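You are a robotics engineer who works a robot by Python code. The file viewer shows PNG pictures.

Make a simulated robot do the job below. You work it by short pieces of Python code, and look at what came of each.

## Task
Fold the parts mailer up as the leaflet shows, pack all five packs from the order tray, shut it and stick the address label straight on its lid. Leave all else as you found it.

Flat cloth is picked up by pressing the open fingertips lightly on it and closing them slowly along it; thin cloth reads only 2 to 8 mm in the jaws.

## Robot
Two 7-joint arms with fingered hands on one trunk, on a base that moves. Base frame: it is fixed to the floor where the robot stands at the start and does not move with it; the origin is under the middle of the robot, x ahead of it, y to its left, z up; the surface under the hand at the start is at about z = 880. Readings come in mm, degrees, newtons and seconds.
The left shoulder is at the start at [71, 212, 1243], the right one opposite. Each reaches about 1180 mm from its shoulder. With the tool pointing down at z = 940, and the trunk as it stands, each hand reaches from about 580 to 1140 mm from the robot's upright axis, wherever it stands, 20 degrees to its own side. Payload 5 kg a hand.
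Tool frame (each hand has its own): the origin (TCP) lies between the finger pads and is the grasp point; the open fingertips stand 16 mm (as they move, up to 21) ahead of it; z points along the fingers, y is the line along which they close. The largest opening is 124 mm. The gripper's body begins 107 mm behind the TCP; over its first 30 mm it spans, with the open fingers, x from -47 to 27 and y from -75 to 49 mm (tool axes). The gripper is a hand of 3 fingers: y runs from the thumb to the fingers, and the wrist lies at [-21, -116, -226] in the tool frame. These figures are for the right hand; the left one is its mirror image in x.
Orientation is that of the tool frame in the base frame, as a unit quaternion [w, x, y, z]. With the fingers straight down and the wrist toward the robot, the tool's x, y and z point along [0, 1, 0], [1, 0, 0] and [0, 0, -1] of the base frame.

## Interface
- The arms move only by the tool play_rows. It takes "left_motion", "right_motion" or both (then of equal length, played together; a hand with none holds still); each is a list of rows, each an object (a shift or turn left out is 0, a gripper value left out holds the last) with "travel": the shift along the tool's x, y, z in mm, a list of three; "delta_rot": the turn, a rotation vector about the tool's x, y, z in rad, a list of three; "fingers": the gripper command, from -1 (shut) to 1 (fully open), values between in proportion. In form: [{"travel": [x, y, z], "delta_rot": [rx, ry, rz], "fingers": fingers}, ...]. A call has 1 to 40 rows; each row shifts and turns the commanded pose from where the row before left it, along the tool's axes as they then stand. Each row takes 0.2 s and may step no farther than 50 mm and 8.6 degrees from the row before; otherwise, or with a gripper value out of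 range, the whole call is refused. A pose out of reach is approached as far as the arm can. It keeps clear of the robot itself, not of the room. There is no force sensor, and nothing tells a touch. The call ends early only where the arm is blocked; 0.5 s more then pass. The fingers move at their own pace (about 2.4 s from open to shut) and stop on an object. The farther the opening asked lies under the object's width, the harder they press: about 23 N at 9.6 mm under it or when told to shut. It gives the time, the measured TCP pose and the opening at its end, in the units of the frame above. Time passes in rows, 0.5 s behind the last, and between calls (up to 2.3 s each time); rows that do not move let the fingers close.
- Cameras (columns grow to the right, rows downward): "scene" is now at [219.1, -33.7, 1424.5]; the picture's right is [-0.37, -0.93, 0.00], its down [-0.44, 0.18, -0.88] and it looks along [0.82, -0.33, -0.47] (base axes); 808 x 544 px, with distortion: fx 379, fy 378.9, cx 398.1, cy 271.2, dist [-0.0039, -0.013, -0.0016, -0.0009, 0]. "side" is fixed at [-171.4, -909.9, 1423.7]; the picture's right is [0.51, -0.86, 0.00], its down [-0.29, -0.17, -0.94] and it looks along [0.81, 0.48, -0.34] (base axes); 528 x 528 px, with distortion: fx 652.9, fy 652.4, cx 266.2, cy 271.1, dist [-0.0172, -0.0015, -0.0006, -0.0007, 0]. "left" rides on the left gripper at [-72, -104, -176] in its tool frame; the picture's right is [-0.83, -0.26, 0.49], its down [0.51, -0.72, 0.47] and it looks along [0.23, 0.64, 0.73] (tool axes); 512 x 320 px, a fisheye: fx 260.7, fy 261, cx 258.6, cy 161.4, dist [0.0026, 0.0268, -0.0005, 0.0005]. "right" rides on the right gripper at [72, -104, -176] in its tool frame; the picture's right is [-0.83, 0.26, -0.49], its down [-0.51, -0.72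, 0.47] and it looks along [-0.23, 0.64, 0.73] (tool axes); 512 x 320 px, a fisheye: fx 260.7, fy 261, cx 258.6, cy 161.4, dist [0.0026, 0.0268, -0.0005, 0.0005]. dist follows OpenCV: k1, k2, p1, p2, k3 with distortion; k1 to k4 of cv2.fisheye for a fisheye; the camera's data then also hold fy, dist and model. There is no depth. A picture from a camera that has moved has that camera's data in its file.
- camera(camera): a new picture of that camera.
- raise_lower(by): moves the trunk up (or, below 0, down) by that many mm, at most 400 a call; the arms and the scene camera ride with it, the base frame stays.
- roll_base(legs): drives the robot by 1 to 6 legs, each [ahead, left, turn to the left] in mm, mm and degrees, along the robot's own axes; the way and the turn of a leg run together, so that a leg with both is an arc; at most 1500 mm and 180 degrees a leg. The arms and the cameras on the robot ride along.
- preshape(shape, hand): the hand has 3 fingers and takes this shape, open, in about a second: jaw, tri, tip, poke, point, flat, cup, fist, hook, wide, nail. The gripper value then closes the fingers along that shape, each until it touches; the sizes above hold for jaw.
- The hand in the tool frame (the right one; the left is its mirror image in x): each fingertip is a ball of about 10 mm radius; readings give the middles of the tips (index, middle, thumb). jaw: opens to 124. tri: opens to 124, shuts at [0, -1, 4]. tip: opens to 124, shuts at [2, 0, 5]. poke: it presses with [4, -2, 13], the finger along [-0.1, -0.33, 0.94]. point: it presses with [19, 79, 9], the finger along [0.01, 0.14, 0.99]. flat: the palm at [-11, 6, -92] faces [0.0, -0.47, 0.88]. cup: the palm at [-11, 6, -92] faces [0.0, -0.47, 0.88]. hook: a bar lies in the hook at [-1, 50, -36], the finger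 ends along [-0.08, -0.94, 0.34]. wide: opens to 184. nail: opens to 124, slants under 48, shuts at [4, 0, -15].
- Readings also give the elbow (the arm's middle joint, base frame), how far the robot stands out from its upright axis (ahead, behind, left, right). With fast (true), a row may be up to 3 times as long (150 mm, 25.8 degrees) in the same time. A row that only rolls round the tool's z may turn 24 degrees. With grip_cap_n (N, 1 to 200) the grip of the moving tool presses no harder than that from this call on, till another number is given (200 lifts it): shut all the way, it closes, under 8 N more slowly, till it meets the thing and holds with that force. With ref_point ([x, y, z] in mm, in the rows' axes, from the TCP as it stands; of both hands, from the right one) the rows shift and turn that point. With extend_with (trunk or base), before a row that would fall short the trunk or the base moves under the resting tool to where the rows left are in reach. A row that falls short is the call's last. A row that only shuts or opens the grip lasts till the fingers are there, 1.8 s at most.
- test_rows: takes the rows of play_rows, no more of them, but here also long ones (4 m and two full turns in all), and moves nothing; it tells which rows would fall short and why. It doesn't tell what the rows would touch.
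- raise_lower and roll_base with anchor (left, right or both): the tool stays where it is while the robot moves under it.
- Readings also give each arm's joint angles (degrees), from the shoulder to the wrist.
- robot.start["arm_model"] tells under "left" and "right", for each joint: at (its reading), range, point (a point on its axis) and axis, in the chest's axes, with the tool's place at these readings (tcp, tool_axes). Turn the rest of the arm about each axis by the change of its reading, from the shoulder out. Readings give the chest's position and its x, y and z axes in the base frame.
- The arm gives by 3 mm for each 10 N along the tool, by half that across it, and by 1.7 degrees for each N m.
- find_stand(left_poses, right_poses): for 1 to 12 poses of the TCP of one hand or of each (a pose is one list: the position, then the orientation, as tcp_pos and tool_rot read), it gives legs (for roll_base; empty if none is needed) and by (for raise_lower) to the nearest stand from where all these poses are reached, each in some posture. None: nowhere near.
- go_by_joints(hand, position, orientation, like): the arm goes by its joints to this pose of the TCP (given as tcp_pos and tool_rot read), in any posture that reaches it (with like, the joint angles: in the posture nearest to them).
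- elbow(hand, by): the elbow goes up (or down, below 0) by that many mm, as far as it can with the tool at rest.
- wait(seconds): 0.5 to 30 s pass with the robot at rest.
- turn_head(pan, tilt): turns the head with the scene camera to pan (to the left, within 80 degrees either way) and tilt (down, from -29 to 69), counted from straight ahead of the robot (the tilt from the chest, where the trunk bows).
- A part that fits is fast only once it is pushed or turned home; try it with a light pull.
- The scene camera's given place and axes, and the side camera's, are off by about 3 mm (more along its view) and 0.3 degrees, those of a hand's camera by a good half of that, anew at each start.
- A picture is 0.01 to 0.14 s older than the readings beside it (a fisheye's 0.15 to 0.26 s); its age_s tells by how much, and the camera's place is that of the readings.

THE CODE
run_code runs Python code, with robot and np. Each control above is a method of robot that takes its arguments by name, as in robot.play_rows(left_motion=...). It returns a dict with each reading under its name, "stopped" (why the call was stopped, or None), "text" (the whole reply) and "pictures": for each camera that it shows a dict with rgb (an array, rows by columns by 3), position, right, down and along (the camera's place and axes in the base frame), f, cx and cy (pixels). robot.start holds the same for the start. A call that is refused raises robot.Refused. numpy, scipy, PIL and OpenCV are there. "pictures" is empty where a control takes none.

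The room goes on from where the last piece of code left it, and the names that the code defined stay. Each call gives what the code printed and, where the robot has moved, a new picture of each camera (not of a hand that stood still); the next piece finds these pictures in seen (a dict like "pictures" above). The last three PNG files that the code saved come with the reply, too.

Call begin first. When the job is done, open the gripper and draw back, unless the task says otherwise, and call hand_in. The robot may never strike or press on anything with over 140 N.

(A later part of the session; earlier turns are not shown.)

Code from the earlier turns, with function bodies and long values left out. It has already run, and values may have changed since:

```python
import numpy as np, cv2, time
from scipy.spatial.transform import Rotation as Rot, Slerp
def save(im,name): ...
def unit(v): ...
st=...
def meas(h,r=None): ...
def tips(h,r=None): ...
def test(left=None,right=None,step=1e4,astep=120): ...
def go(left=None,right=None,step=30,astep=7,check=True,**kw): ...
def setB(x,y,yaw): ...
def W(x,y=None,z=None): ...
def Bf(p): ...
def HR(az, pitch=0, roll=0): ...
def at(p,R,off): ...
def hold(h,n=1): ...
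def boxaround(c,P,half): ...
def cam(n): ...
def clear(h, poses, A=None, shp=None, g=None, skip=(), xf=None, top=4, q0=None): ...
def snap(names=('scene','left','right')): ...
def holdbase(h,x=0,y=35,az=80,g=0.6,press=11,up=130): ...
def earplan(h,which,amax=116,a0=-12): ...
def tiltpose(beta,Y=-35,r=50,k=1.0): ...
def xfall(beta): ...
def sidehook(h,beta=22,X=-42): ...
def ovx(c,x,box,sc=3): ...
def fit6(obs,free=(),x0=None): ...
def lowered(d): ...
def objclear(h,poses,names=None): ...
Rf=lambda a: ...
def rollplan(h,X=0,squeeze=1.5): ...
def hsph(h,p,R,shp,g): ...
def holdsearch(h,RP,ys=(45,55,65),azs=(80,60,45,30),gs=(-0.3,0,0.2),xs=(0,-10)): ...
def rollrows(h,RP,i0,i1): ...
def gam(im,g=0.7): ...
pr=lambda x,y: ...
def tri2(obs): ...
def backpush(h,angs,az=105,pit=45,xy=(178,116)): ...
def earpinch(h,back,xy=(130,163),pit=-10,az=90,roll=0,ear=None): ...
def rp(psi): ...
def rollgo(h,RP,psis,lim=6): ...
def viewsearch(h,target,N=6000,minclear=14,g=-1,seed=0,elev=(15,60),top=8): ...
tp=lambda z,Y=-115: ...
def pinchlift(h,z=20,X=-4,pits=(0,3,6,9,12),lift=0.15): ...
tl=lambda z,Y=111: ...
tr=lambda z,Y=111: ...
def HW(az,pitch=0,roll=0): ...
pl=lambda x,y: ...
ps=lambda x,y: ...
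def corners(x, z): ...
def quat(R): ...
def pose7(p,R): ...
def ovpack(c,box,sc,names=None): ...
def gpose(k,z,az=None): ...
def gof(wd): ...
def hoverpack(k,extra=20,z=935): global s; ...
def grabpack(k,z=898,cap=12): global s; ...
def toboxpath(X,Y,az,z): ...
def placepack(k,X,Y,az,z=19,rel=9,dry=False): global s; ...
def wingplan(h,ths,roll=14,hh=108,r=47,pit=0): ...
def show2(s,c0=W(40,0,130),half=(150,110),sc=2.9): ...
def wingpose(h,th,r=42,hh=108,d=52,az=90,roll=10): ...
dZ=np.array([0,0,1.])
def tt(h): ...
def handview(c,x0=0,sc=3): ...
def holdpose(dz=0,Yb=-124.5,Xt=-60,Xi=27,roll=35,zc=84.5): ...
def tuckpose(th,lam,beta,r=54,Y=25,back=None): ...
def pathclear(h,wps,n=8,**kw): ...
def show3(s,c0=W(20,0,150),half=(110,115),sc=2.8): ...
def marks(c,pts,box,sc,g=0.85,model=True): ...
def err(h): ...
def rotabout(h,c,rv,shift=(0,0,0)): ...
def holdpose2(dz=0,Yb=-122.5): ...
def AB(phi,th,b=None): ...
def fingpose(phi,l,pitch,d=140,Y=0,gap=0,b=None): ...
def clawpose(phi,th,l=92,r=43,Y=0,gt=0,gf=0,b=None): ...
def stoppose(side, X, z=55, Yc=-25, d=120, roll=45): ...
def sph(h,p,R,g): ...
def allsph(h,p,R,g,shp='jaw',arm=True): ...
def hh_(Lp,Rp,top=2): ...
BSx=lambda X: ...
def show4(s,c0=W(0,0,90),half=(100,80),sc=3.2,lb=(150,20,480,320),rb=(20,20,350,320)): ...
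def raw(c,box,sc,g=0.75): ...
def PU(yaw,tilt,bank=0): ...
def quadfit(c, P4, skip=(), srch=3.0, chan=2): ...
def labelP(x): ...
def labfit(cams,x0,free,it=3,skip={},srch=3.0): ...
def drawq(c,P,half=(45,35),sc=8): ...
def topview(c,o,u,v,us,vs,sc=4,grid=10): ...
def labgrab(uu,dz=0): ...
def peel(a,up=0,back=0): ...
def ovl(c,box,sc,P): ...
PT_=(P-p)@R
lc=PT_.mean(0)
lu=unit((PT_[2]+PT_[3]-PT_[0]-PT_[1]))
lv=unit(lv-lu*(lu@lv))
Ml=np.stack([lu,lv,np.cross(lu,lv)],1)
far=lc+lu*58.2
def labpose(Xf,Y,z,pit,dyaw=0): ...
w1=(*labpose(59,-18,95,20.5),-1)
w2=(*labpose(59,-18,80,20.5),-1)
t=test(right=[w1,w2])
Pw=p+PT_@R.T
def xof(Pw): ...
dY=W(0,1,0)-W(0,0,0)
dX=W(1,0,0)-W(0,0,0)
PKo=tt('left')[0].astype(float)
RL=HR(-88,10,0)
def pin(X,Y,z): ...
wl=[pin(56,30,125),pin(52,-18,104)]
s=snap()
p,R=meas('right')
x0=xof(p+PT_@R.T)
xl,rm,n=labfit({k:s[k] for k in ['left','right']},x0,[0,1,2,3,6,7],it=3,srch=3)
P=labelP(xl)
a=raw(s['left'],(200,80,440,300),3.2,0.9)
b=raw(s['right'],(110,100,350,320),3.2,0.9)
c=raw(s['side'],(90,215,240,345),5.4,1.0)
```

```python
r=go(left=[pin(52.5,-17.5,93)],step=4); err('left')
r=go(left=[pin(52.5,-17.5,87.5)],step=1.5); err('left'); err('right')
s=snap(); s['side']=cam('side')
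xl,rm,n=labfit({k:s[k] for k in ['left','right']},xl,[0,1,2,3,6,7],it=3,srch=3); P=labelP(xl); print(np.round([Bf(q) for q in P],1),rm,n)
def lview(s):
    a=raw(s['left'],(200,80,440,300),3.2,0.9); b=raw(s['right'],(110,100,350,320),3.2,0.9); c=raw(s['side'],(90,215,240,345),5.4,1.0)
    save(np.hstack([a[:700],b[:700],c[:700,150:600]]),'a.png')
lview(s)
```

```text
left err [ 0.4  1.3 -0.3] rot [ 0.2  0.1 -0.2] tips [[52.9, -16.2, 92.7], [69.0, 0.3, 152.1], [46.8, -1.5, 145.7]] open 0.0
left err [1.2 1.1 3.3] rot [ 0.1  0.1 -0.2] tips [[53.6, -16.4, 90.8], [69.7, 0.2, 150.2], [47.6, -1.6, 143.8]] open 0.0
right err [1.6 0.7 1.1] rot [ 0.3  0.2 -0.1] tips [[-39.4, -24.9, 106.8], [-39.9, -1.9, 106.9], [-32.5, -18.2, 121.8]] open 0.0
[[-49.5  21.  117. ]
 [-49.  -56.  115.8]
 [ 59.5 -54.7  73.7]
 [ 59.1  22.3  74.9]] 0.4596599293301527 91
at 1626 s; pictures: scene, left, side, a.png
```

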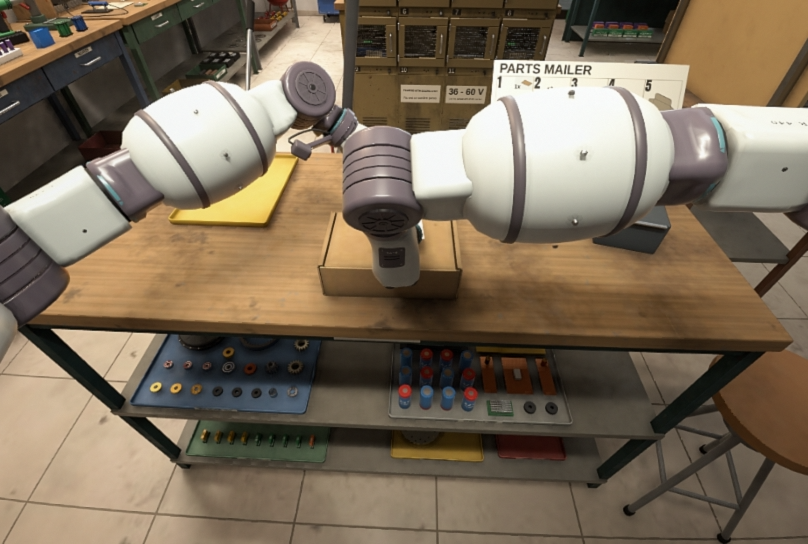

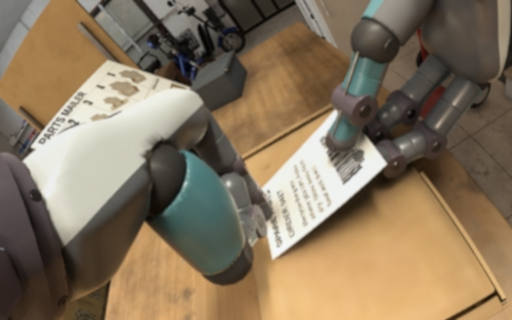

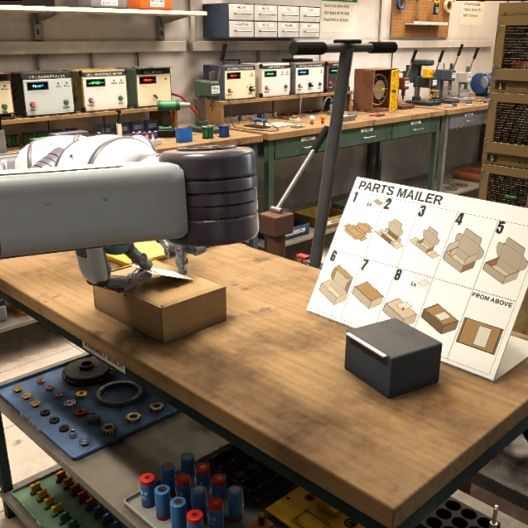

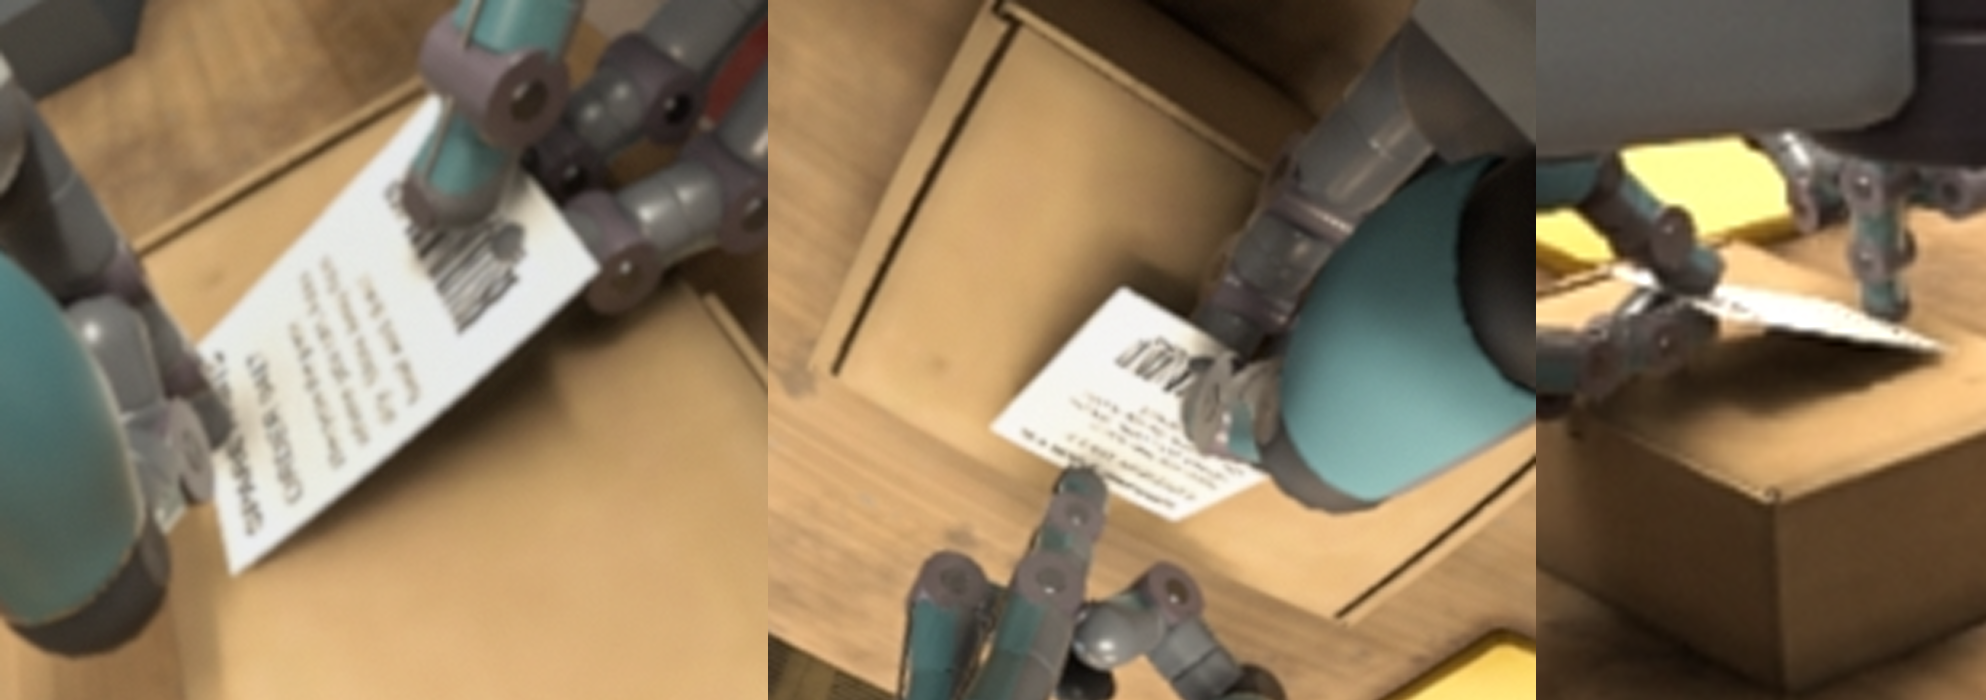

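```python
p,R=st.cmd['right']; go_=-0.78
p1=p-R[:,1]*5.0
path=[(p1,R,go_),(p1-dX*12+dZ*1,R,go_),(p1-dX*20-dZ*4,R,go_),(p1-dX*27-dZ*9,R,go_),(p1-dX*34-dZ*12,R,go_),(p1-dX*60-dZ*5,R,go_)]
for w in path: clear('right',[w[:2]],g=go_,top=3)
r=go(right=[(p-R[:,1]*2.5,R,-0.89),(p1,R,go_)],step=2); hold('right',1); err('right')
r=go(right=path[1:2],step=2.5); err('right'); err('left')
s=snap(); s['side']=cam('side'); lview(s)
```

```text
right clear: [('middle1/tuck', 5, 0), ('middle1/lid', 5, 0), ('middle1/front', 7, 0)]
right clear: [('middle1/tuck', 7, 0), ('middle1/lid', 7, 0), ('middle1/front', 9, 0)]
right clear: [('middle1/tuck', 4, 0), ('middle1/lid', 4, 0), ('middle1/front', 5, 0)]
right clear: [('index1/front', 1, 0), ('middletip/tuck', 2, 0), ('middletip/lid', 2, 0)]
right clear: [('indextip/front', 1, 0), ('indextip/tuck', 2, 0), ('indextip/lid', 2, 0)]
right clear: [('indextip/front', 20, 0), ('middletip/front', 22, 0), ('indextip/tuck', 24, 0)]
right err [0.3 2.  0.3] rot [ 0.3  0.3 -0. ] tips [[-42.2, -25.0, 99.9], [-42.6, -0.9, 100.3], [-27.7, -16.2, 132.6]] open 13.1
right err [0.7 1.3 1.3] rot [ 0.3  0.3 -0.1] tips [[-53.8, -25.7, 101.9], [-54.1, -1.6, 102.3], [-39.3, -17.0, 134.6]] open 13.0
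left err [ 0.1 -0.1  2.1] rot [ 0.2  0.1 -0.2] tips [[52.3, -16.5, 90.4], [68.7, -1.1, 149.0], [46.5, -2.9, 142.6]] open 0.0
at 1629 s; pictures: scene, right, side, a.png
```

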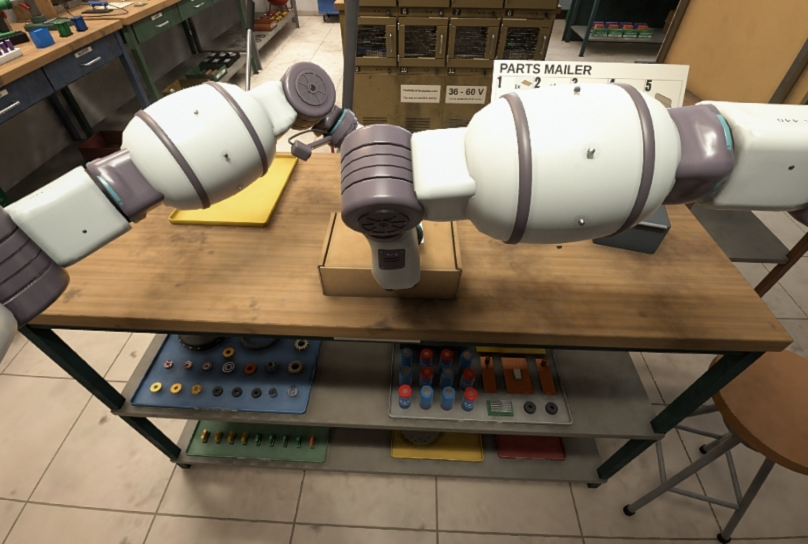

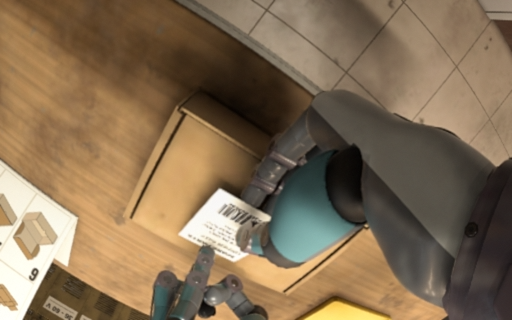

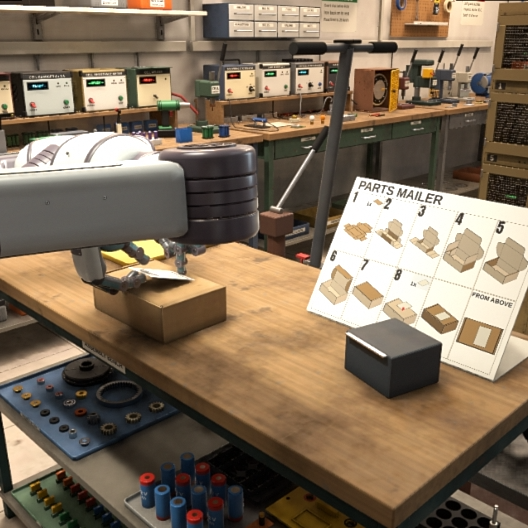

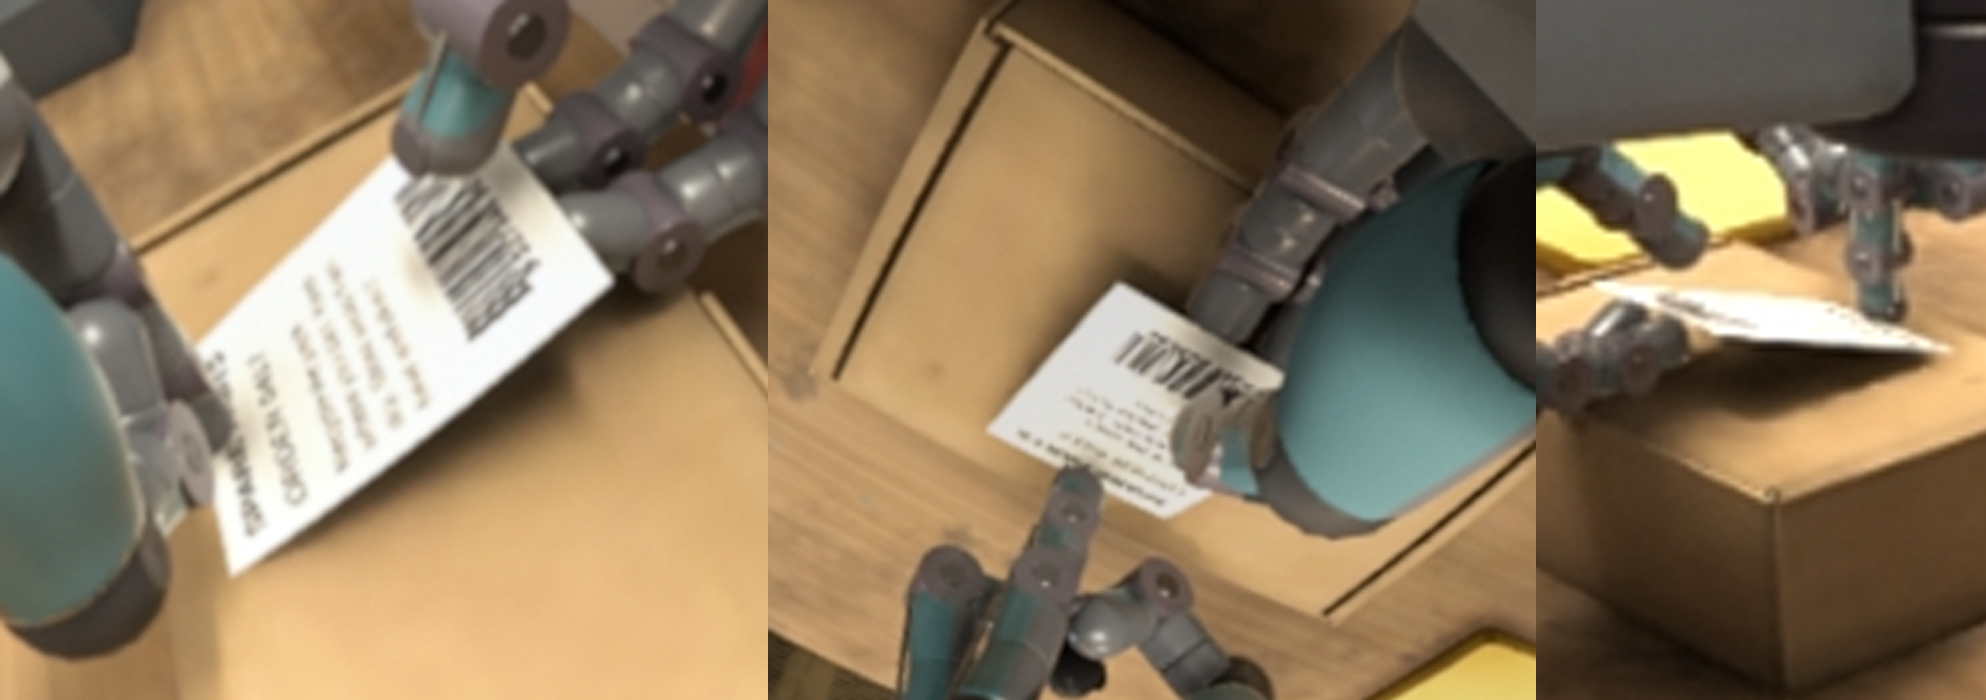

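```python
pr_=[(p1-dX*17-dZ*2,R,go_),(p1-dX*22-dZ*5.5,R,go_),(p1-dX*27-dZ*7.5,R,go_),(p1-dX*33-dZ*8,R,go_)]
pl2=[pin(52.3,-17.7,z) for z in (87.0,86.3,85.5,85.0)]
r=go(right=pr_,left=pl2,step=2)
r=go(right=[(p1-dX*70+dZ*15,R,go_)],step=8); err('left')
s=snap(); s['side']=cam('side'); lview(s)
save(np.hstack([topview(s[k],W(0,0,75.6),dX,dY,(-95,95),(-130,130),sc=3.5) for k in ['left','right']]),'b.png')
```

```text
left err [-0.7  0.7  1.8] rot [ 0.2  0.1 -0.2] tips [[51.3, -16.0, 87.6], [67.7, -0.5, 146.2], [45.6, -2.3, 139.8]] open 0.0
at 1634 s; pictures: scene, right, left, side, a.png, b.png
```

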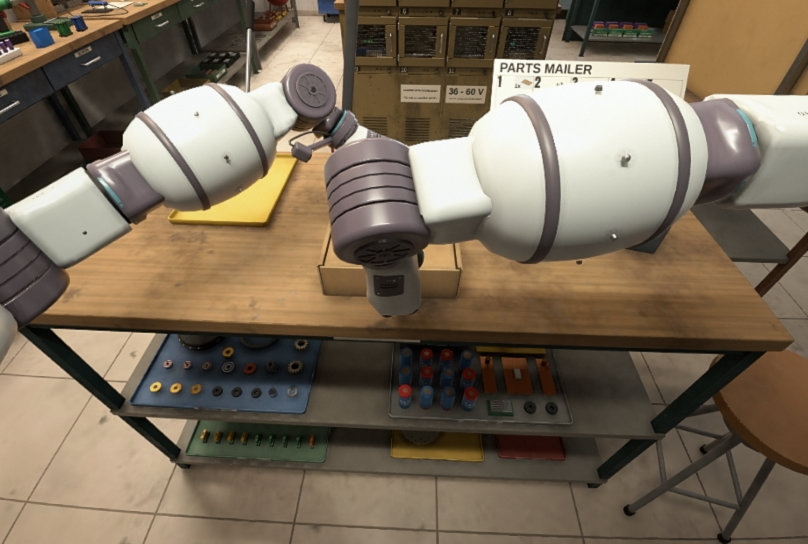

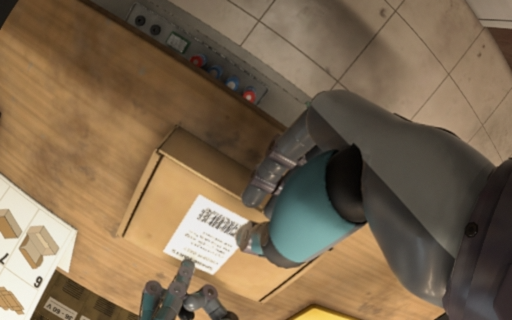

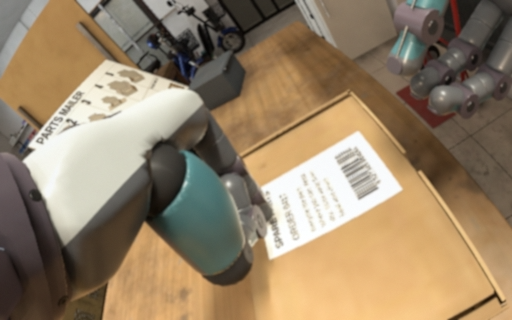

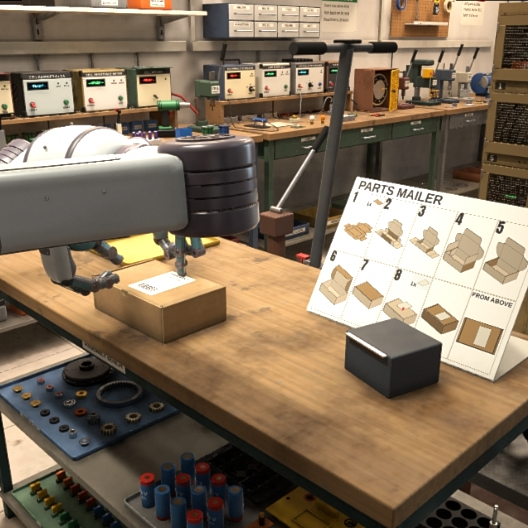

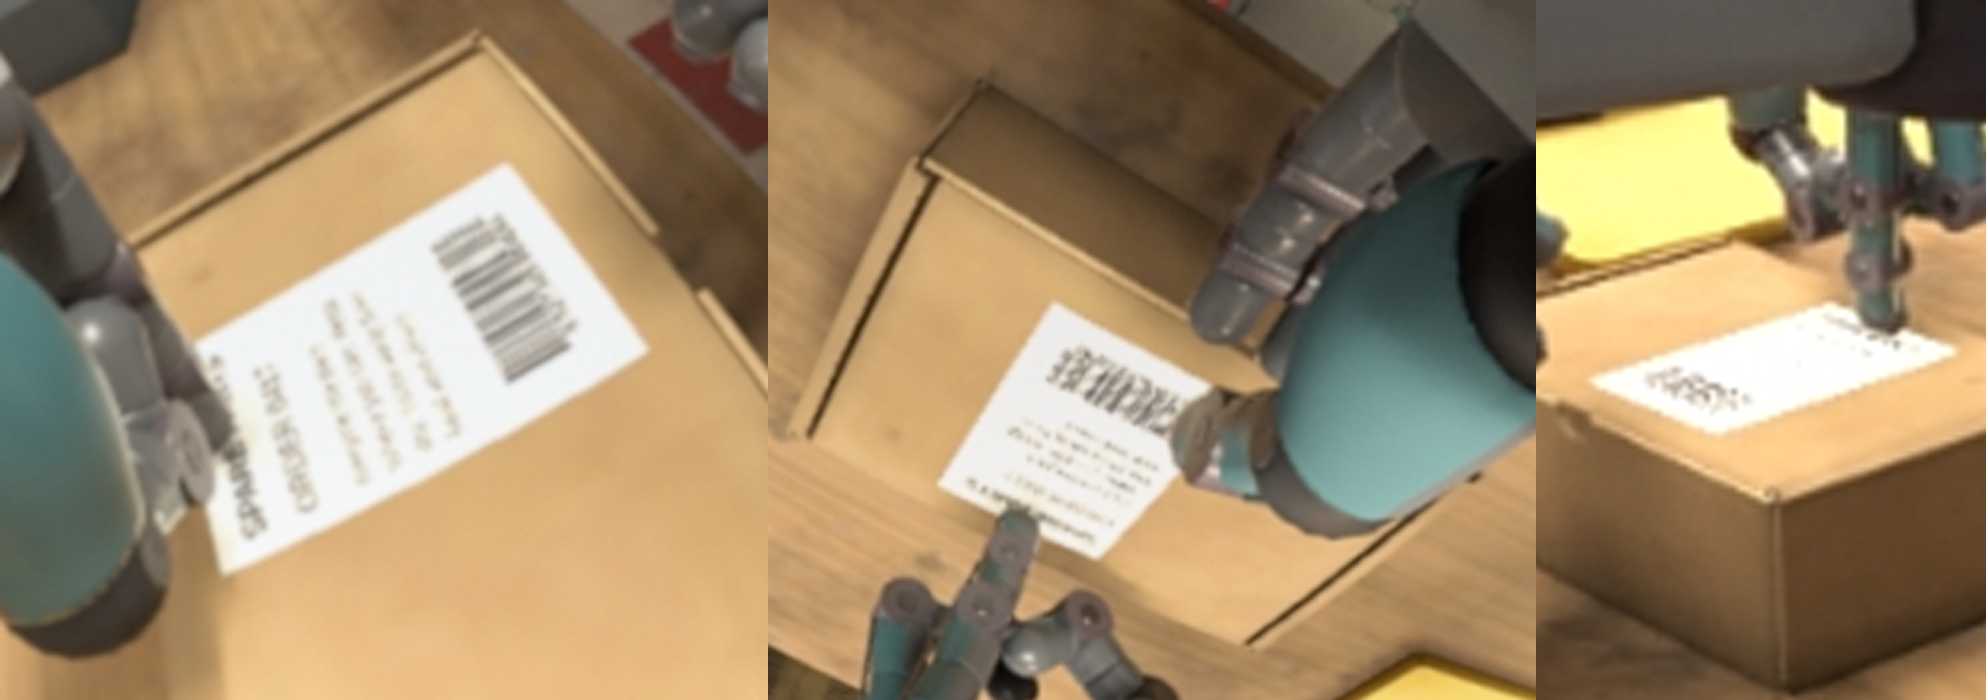

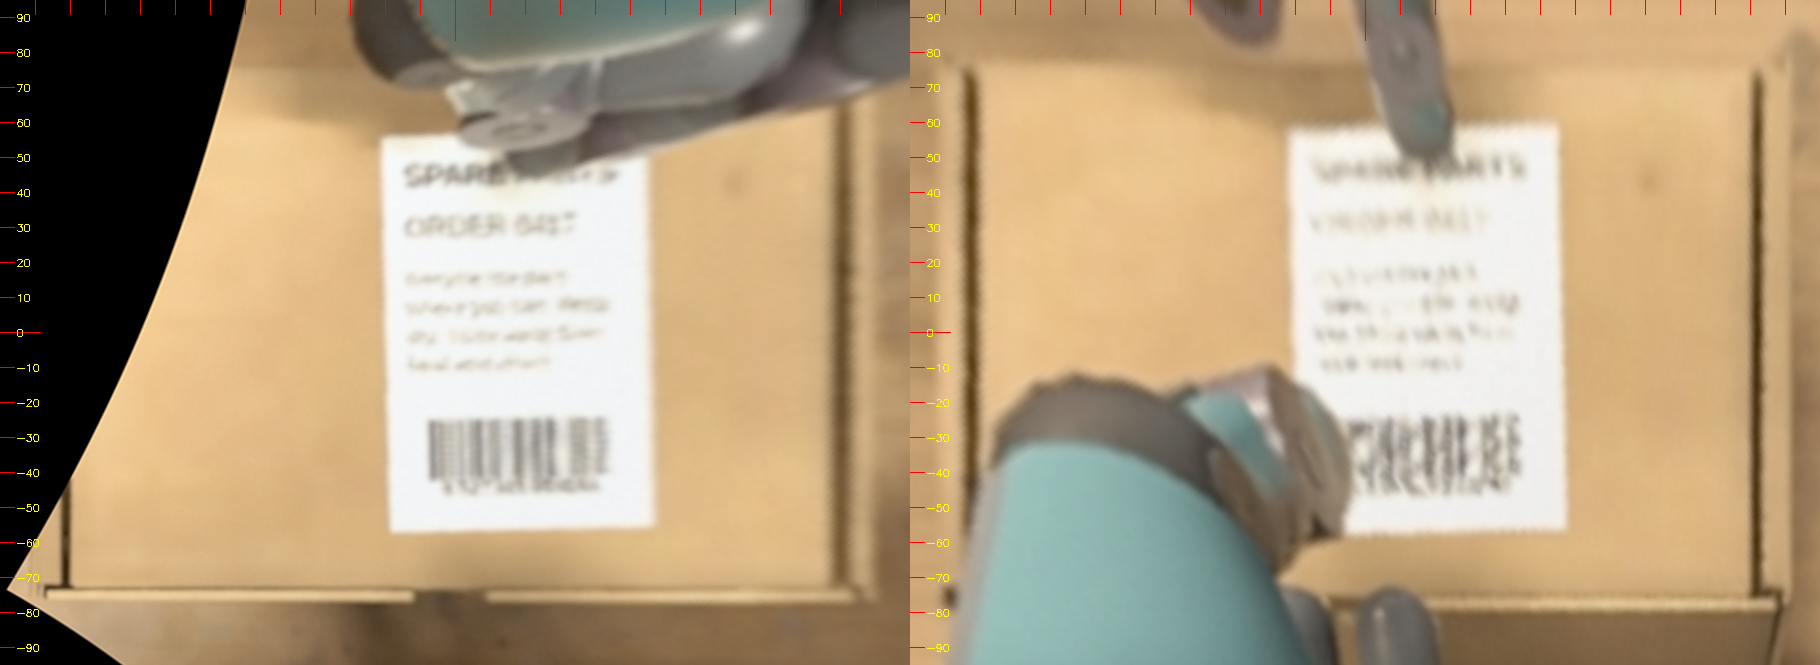

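```python
p,R=st.cmd['right']
wr=[(p-dX*10+dZ*50,R,0.0),(W(-110,-300,190),PU(st.Byaw+10,30),0.3)]
pathclear('right',wr); t=test(right=wr); print(t[:40]); assert 'every row' in t
r=go(right=wr,step=25,grip_cap_n=200)
def press(X,Y,zc=86.6,over=3.6,n=4):
    r=go(left=[pin(X,Y,zc+9)],step=20)
    r=go(left=[pin(X,Y,zc+2),pin(X,Y,zc-over)],step=2.5); hold('left',n)
    t=Bf(tips('left')[0]); e=(meas('left')[0]-st.cmd['left'][0])[2]; print((X,Y),'tip',np.round(t,1),'overdrive',round(e,1))
    r=go(left=[pin(X,Y,zc+9)],step=6)
r=go(left=[pin(52.3,-17.7,83)],step=1.5); hold('left',5); err('left')
r=go(left=[pin(52.3,-17.7,96)],step=5)
for X,Y in [(44,8),(44,-44),(20,-18),(0,-18)]: press(X,Y)
s=snap(); s['side']=cam('side')
a=raw(s['scene'],boxaround(s['scene'],W(0,0,70),(95,65)),5,0.9); c=raw(s['side'],(80,240,250,350),5.9,1.0); save(np.hstack([a[:645],c[:645]]),'a.png')
```

```text
right clear: [('indextip/front', 41, 0), ('middletip/front', 43, 0), ('indextip/tuck', 45, 0), ('indextip/lid', 45, 0)]
right {'leaflet': (378, 'indextip', 15), 'disp': (224, 'indextip', 15), 'table(arm)': (296, 'fore', 0)}
every row is in reach
right fingertips a
left err [-0.5 -0.6  2.4] rot [ 0.2  0.1 -0.2] tips [[50.0, -16.7, 85.9], [67.8, -1.8, 144.8], [46.9, -2.2, 137.3]] open 0.0
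(44, 8) tip [42.1  8.2 84.9] overdrive 2.2
(44, -44) tip [ 42.5 -44.   83.9] overdrive 1.7
(20, -18) tip [ 19.1 -17.9  83.3] overdrive 0.5
(0, -18) tip [ -1.4 -19.   84. ] overdrive 1.2
at 1659 s; pictures: scene, right, left, side, a.png
```

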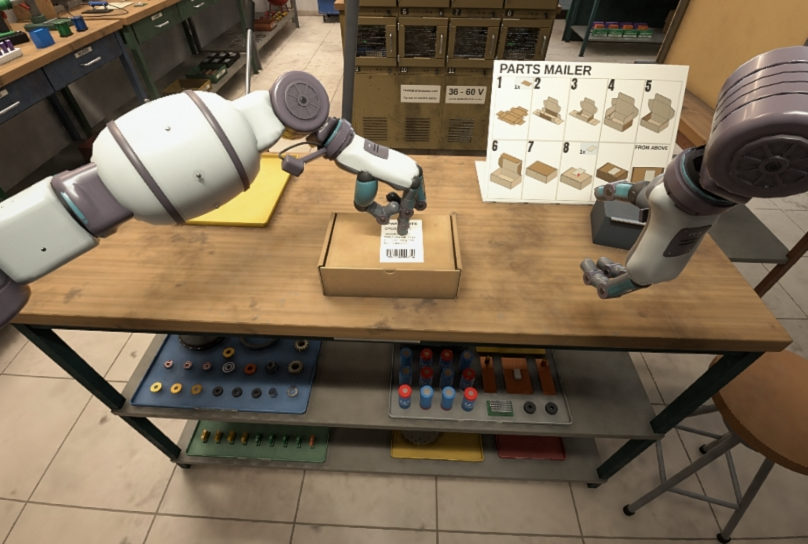

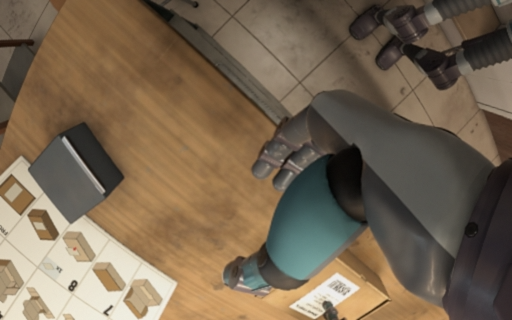

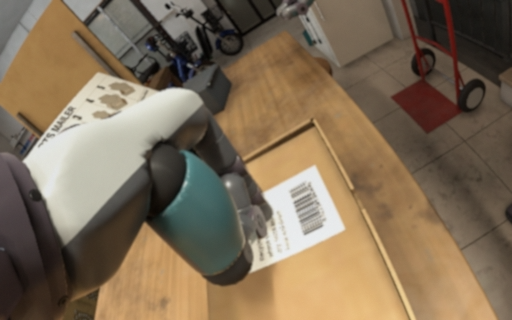

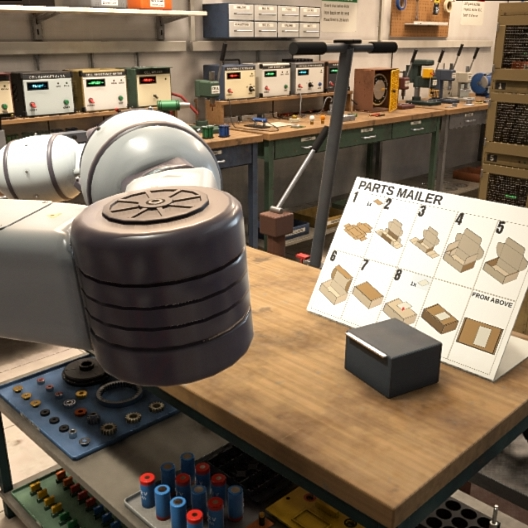

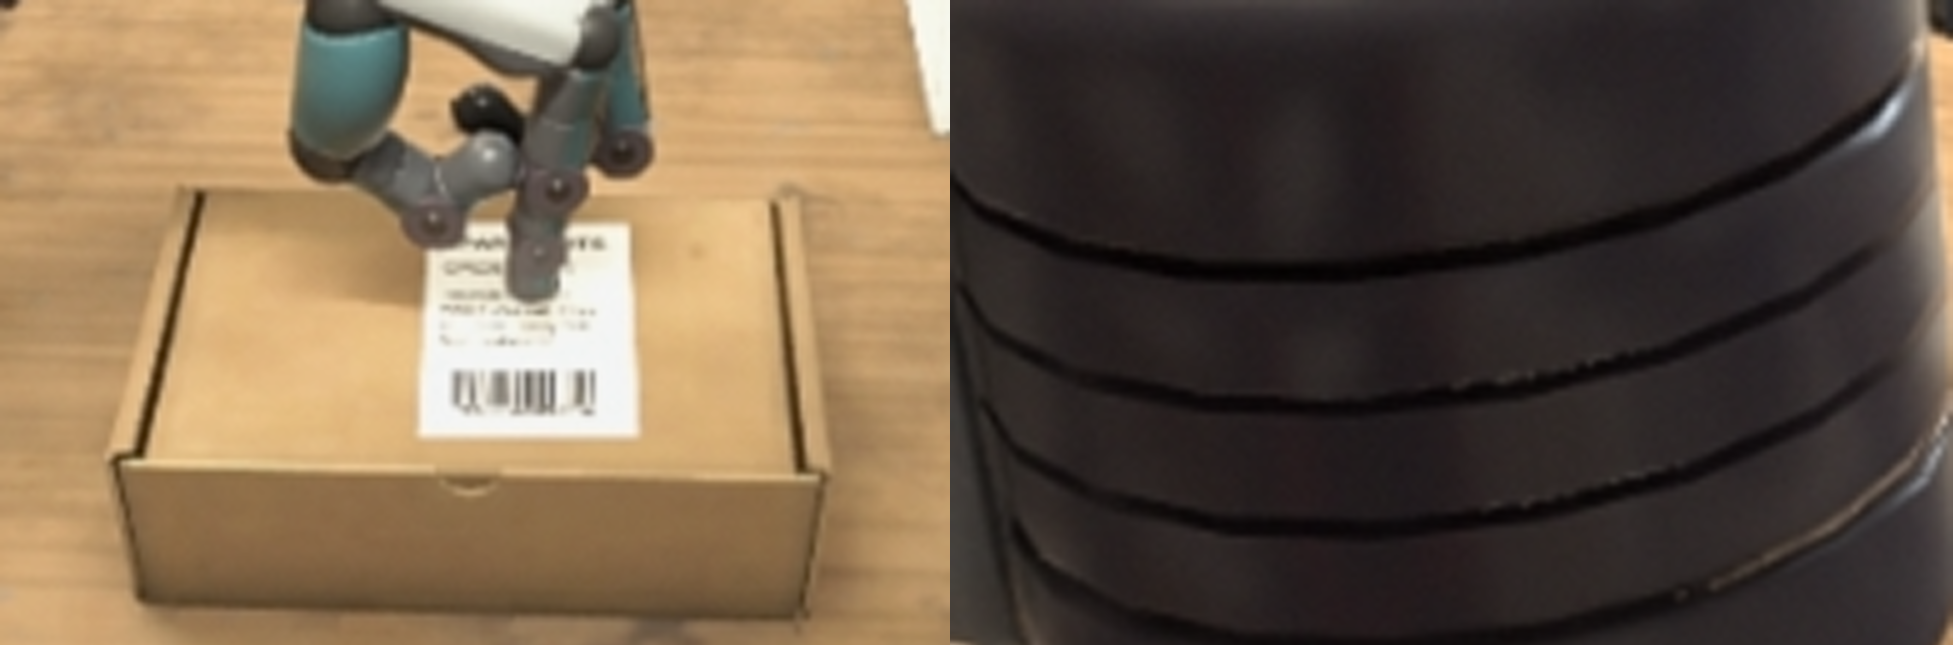

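```python
def steps(X,Y,zs,lim=4.0):
    r=go(left=[pin(X,Y,94)],step=20); r=go(left=[pin(X,Y,87)],step=3); hold('left',1)
    e0=(meas('left')[0]-st.cmd['left'][0])[2]; out=[(87,round(Bf(tips('left')[0])[2],1),round(e0,1))]
    for z in zs:
        r=go(left=[pin(X,Y,z)],step=2); e=(meas('left')[0]-st.cmd['left'][0])[2]; out.append((z,round(Bf(tips('left')[0])[2],1),round(e,1)))
        if e>lim: break
    hold('left',5); print((X,Y),[tuple(float(a) for a in o) for o in out])
    r=go(left=[pin(X,Y,94)],step=6)
a0=raw(s['scene'],boxaround(s['scene'],W(0,0,70),(95,65)),5,0.9)
steps(0,-18,[84,82,80.5,79])
s=snap()
a=raw(s['scene'],boxaround(s['scene'],W(0,0,70),(95,65)),5,0.9); save(np.hstack([a0,a]),'a.png')
```

```text
(0, -18) [(87.0, 88.1, 1.3), (84.0, 85.4, 1.6), (82.0, 84.2, 2.4), (80.5, 84.1, 3.8), (79.0, 84.0, 5.2)]
at 1665 s; pictures: scene, side, a.png
```

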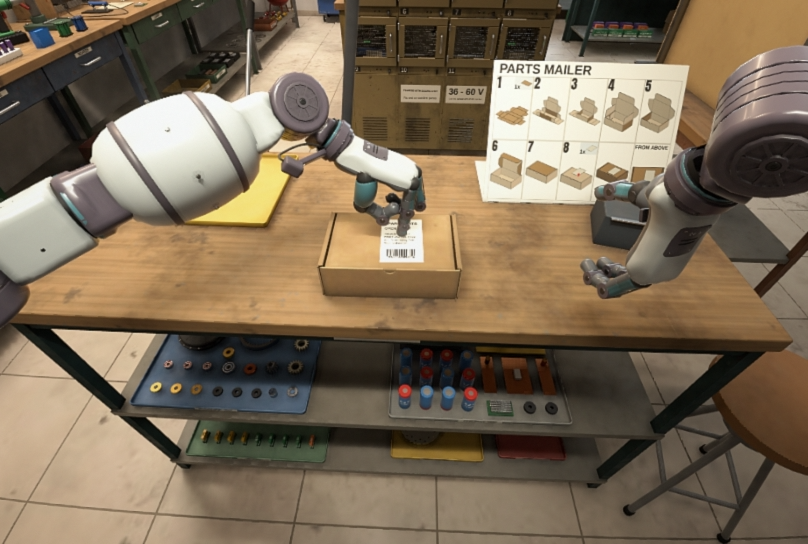

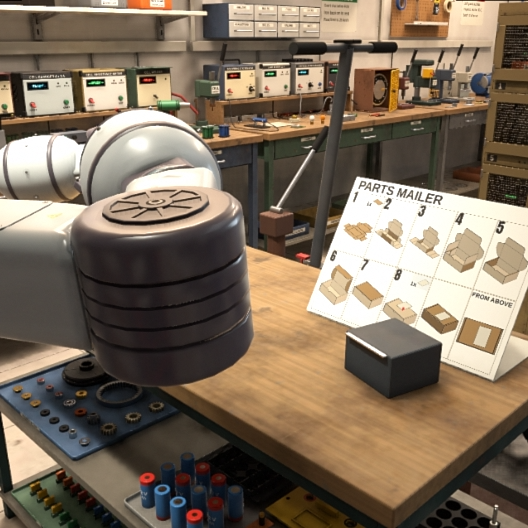

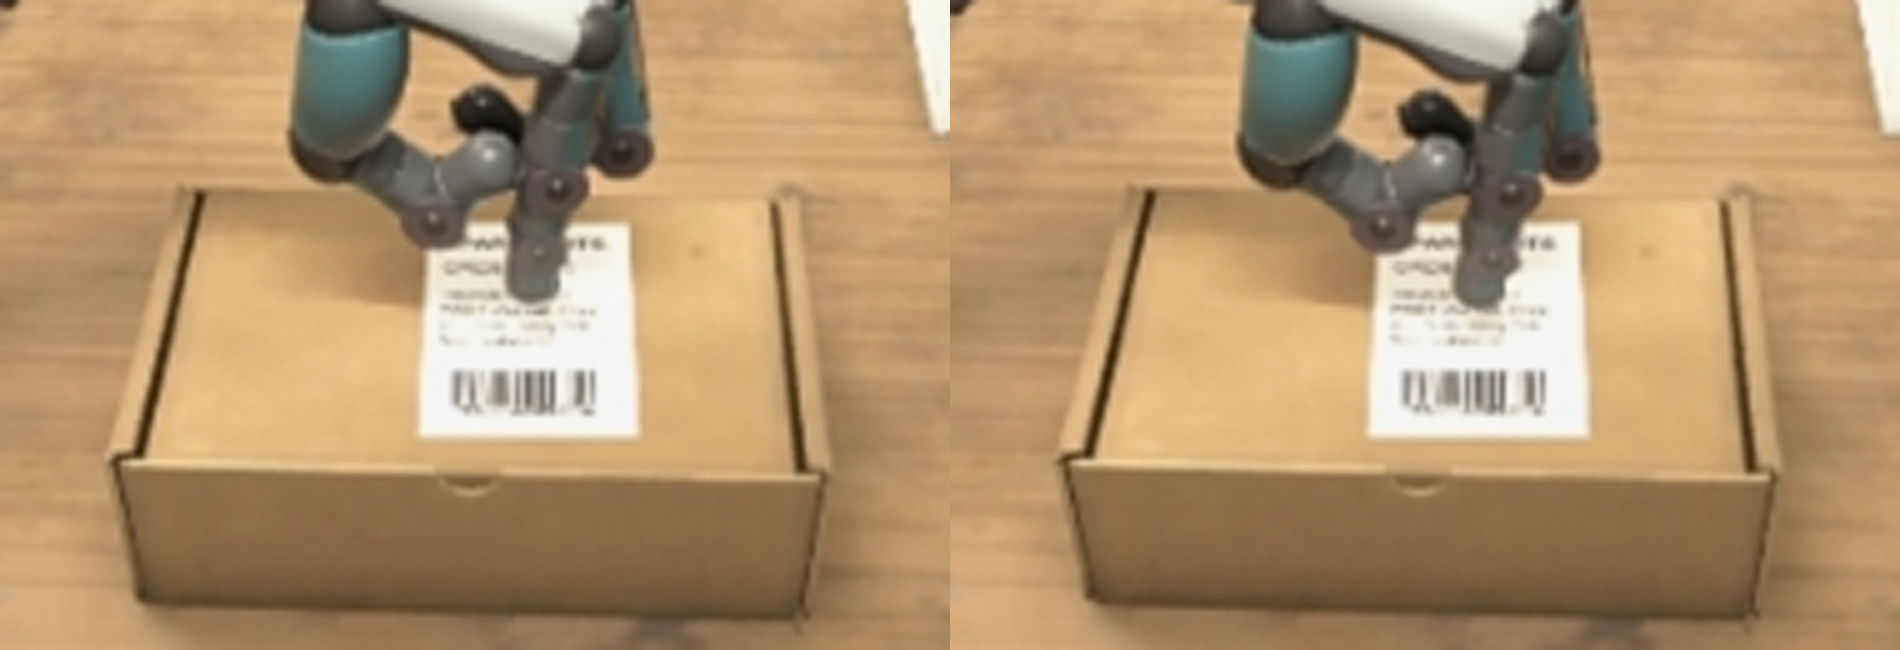

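```python
for X,Y in [(0,10),(-46,10),(-46,-18),(-46,-46),(0,-46),(46,-46),(46,-18),(46,10)]:
    zc=84.0+X*0.025
    r=go(left=[pin(X,Y,94)],step=20); r=go(left=[pin(X,Y,zc+2),pin(X,Y,zc-5)],step=2.5); hold('left',3)
    print((X,Y),np.round(Bf(tips('left')[0]),1),round((meas('left')[0]-st.cmd['left'][0])[2],1))
    r=go(left=[pin(X,Y,94)],step=6)
r=go(left=[pin(60,90,170)],step=20)
s=snap()
a=raw(s['scene'],boxaround(s['scene'],W(0,0,70),(95,65)),5,0.9); save(np.hstack([a0,a]),'a.png')
save(np.hstack([topview(s[k],W(0,0,74),dX,dY,(-95,95),(-130,130),sc=3.5) for k in ['left','scene']]),'b.png')
```

```text
(0, 10) [-2.2 11.1 82.7] 3.9
(-46, 10) [-47.6   9.   83.6] 5.1
(-46, -18) [-48.3 -17.7  81.5] 3.9
(-46, -46) [-47.3 -47.3  82.1] 4.2
(0, -46) [ -2.1 -47.1  83.6] 4.6
(46, -46) [ 43.9 -46.8  85.9] 5.7
(46, -18) [ 43.  -17.9  84.7] 4.5
(46, 10) [43.4  9.3 84.9] 4.7
at 1701 s; pictures: scene, left, side, a.png, b.png
```

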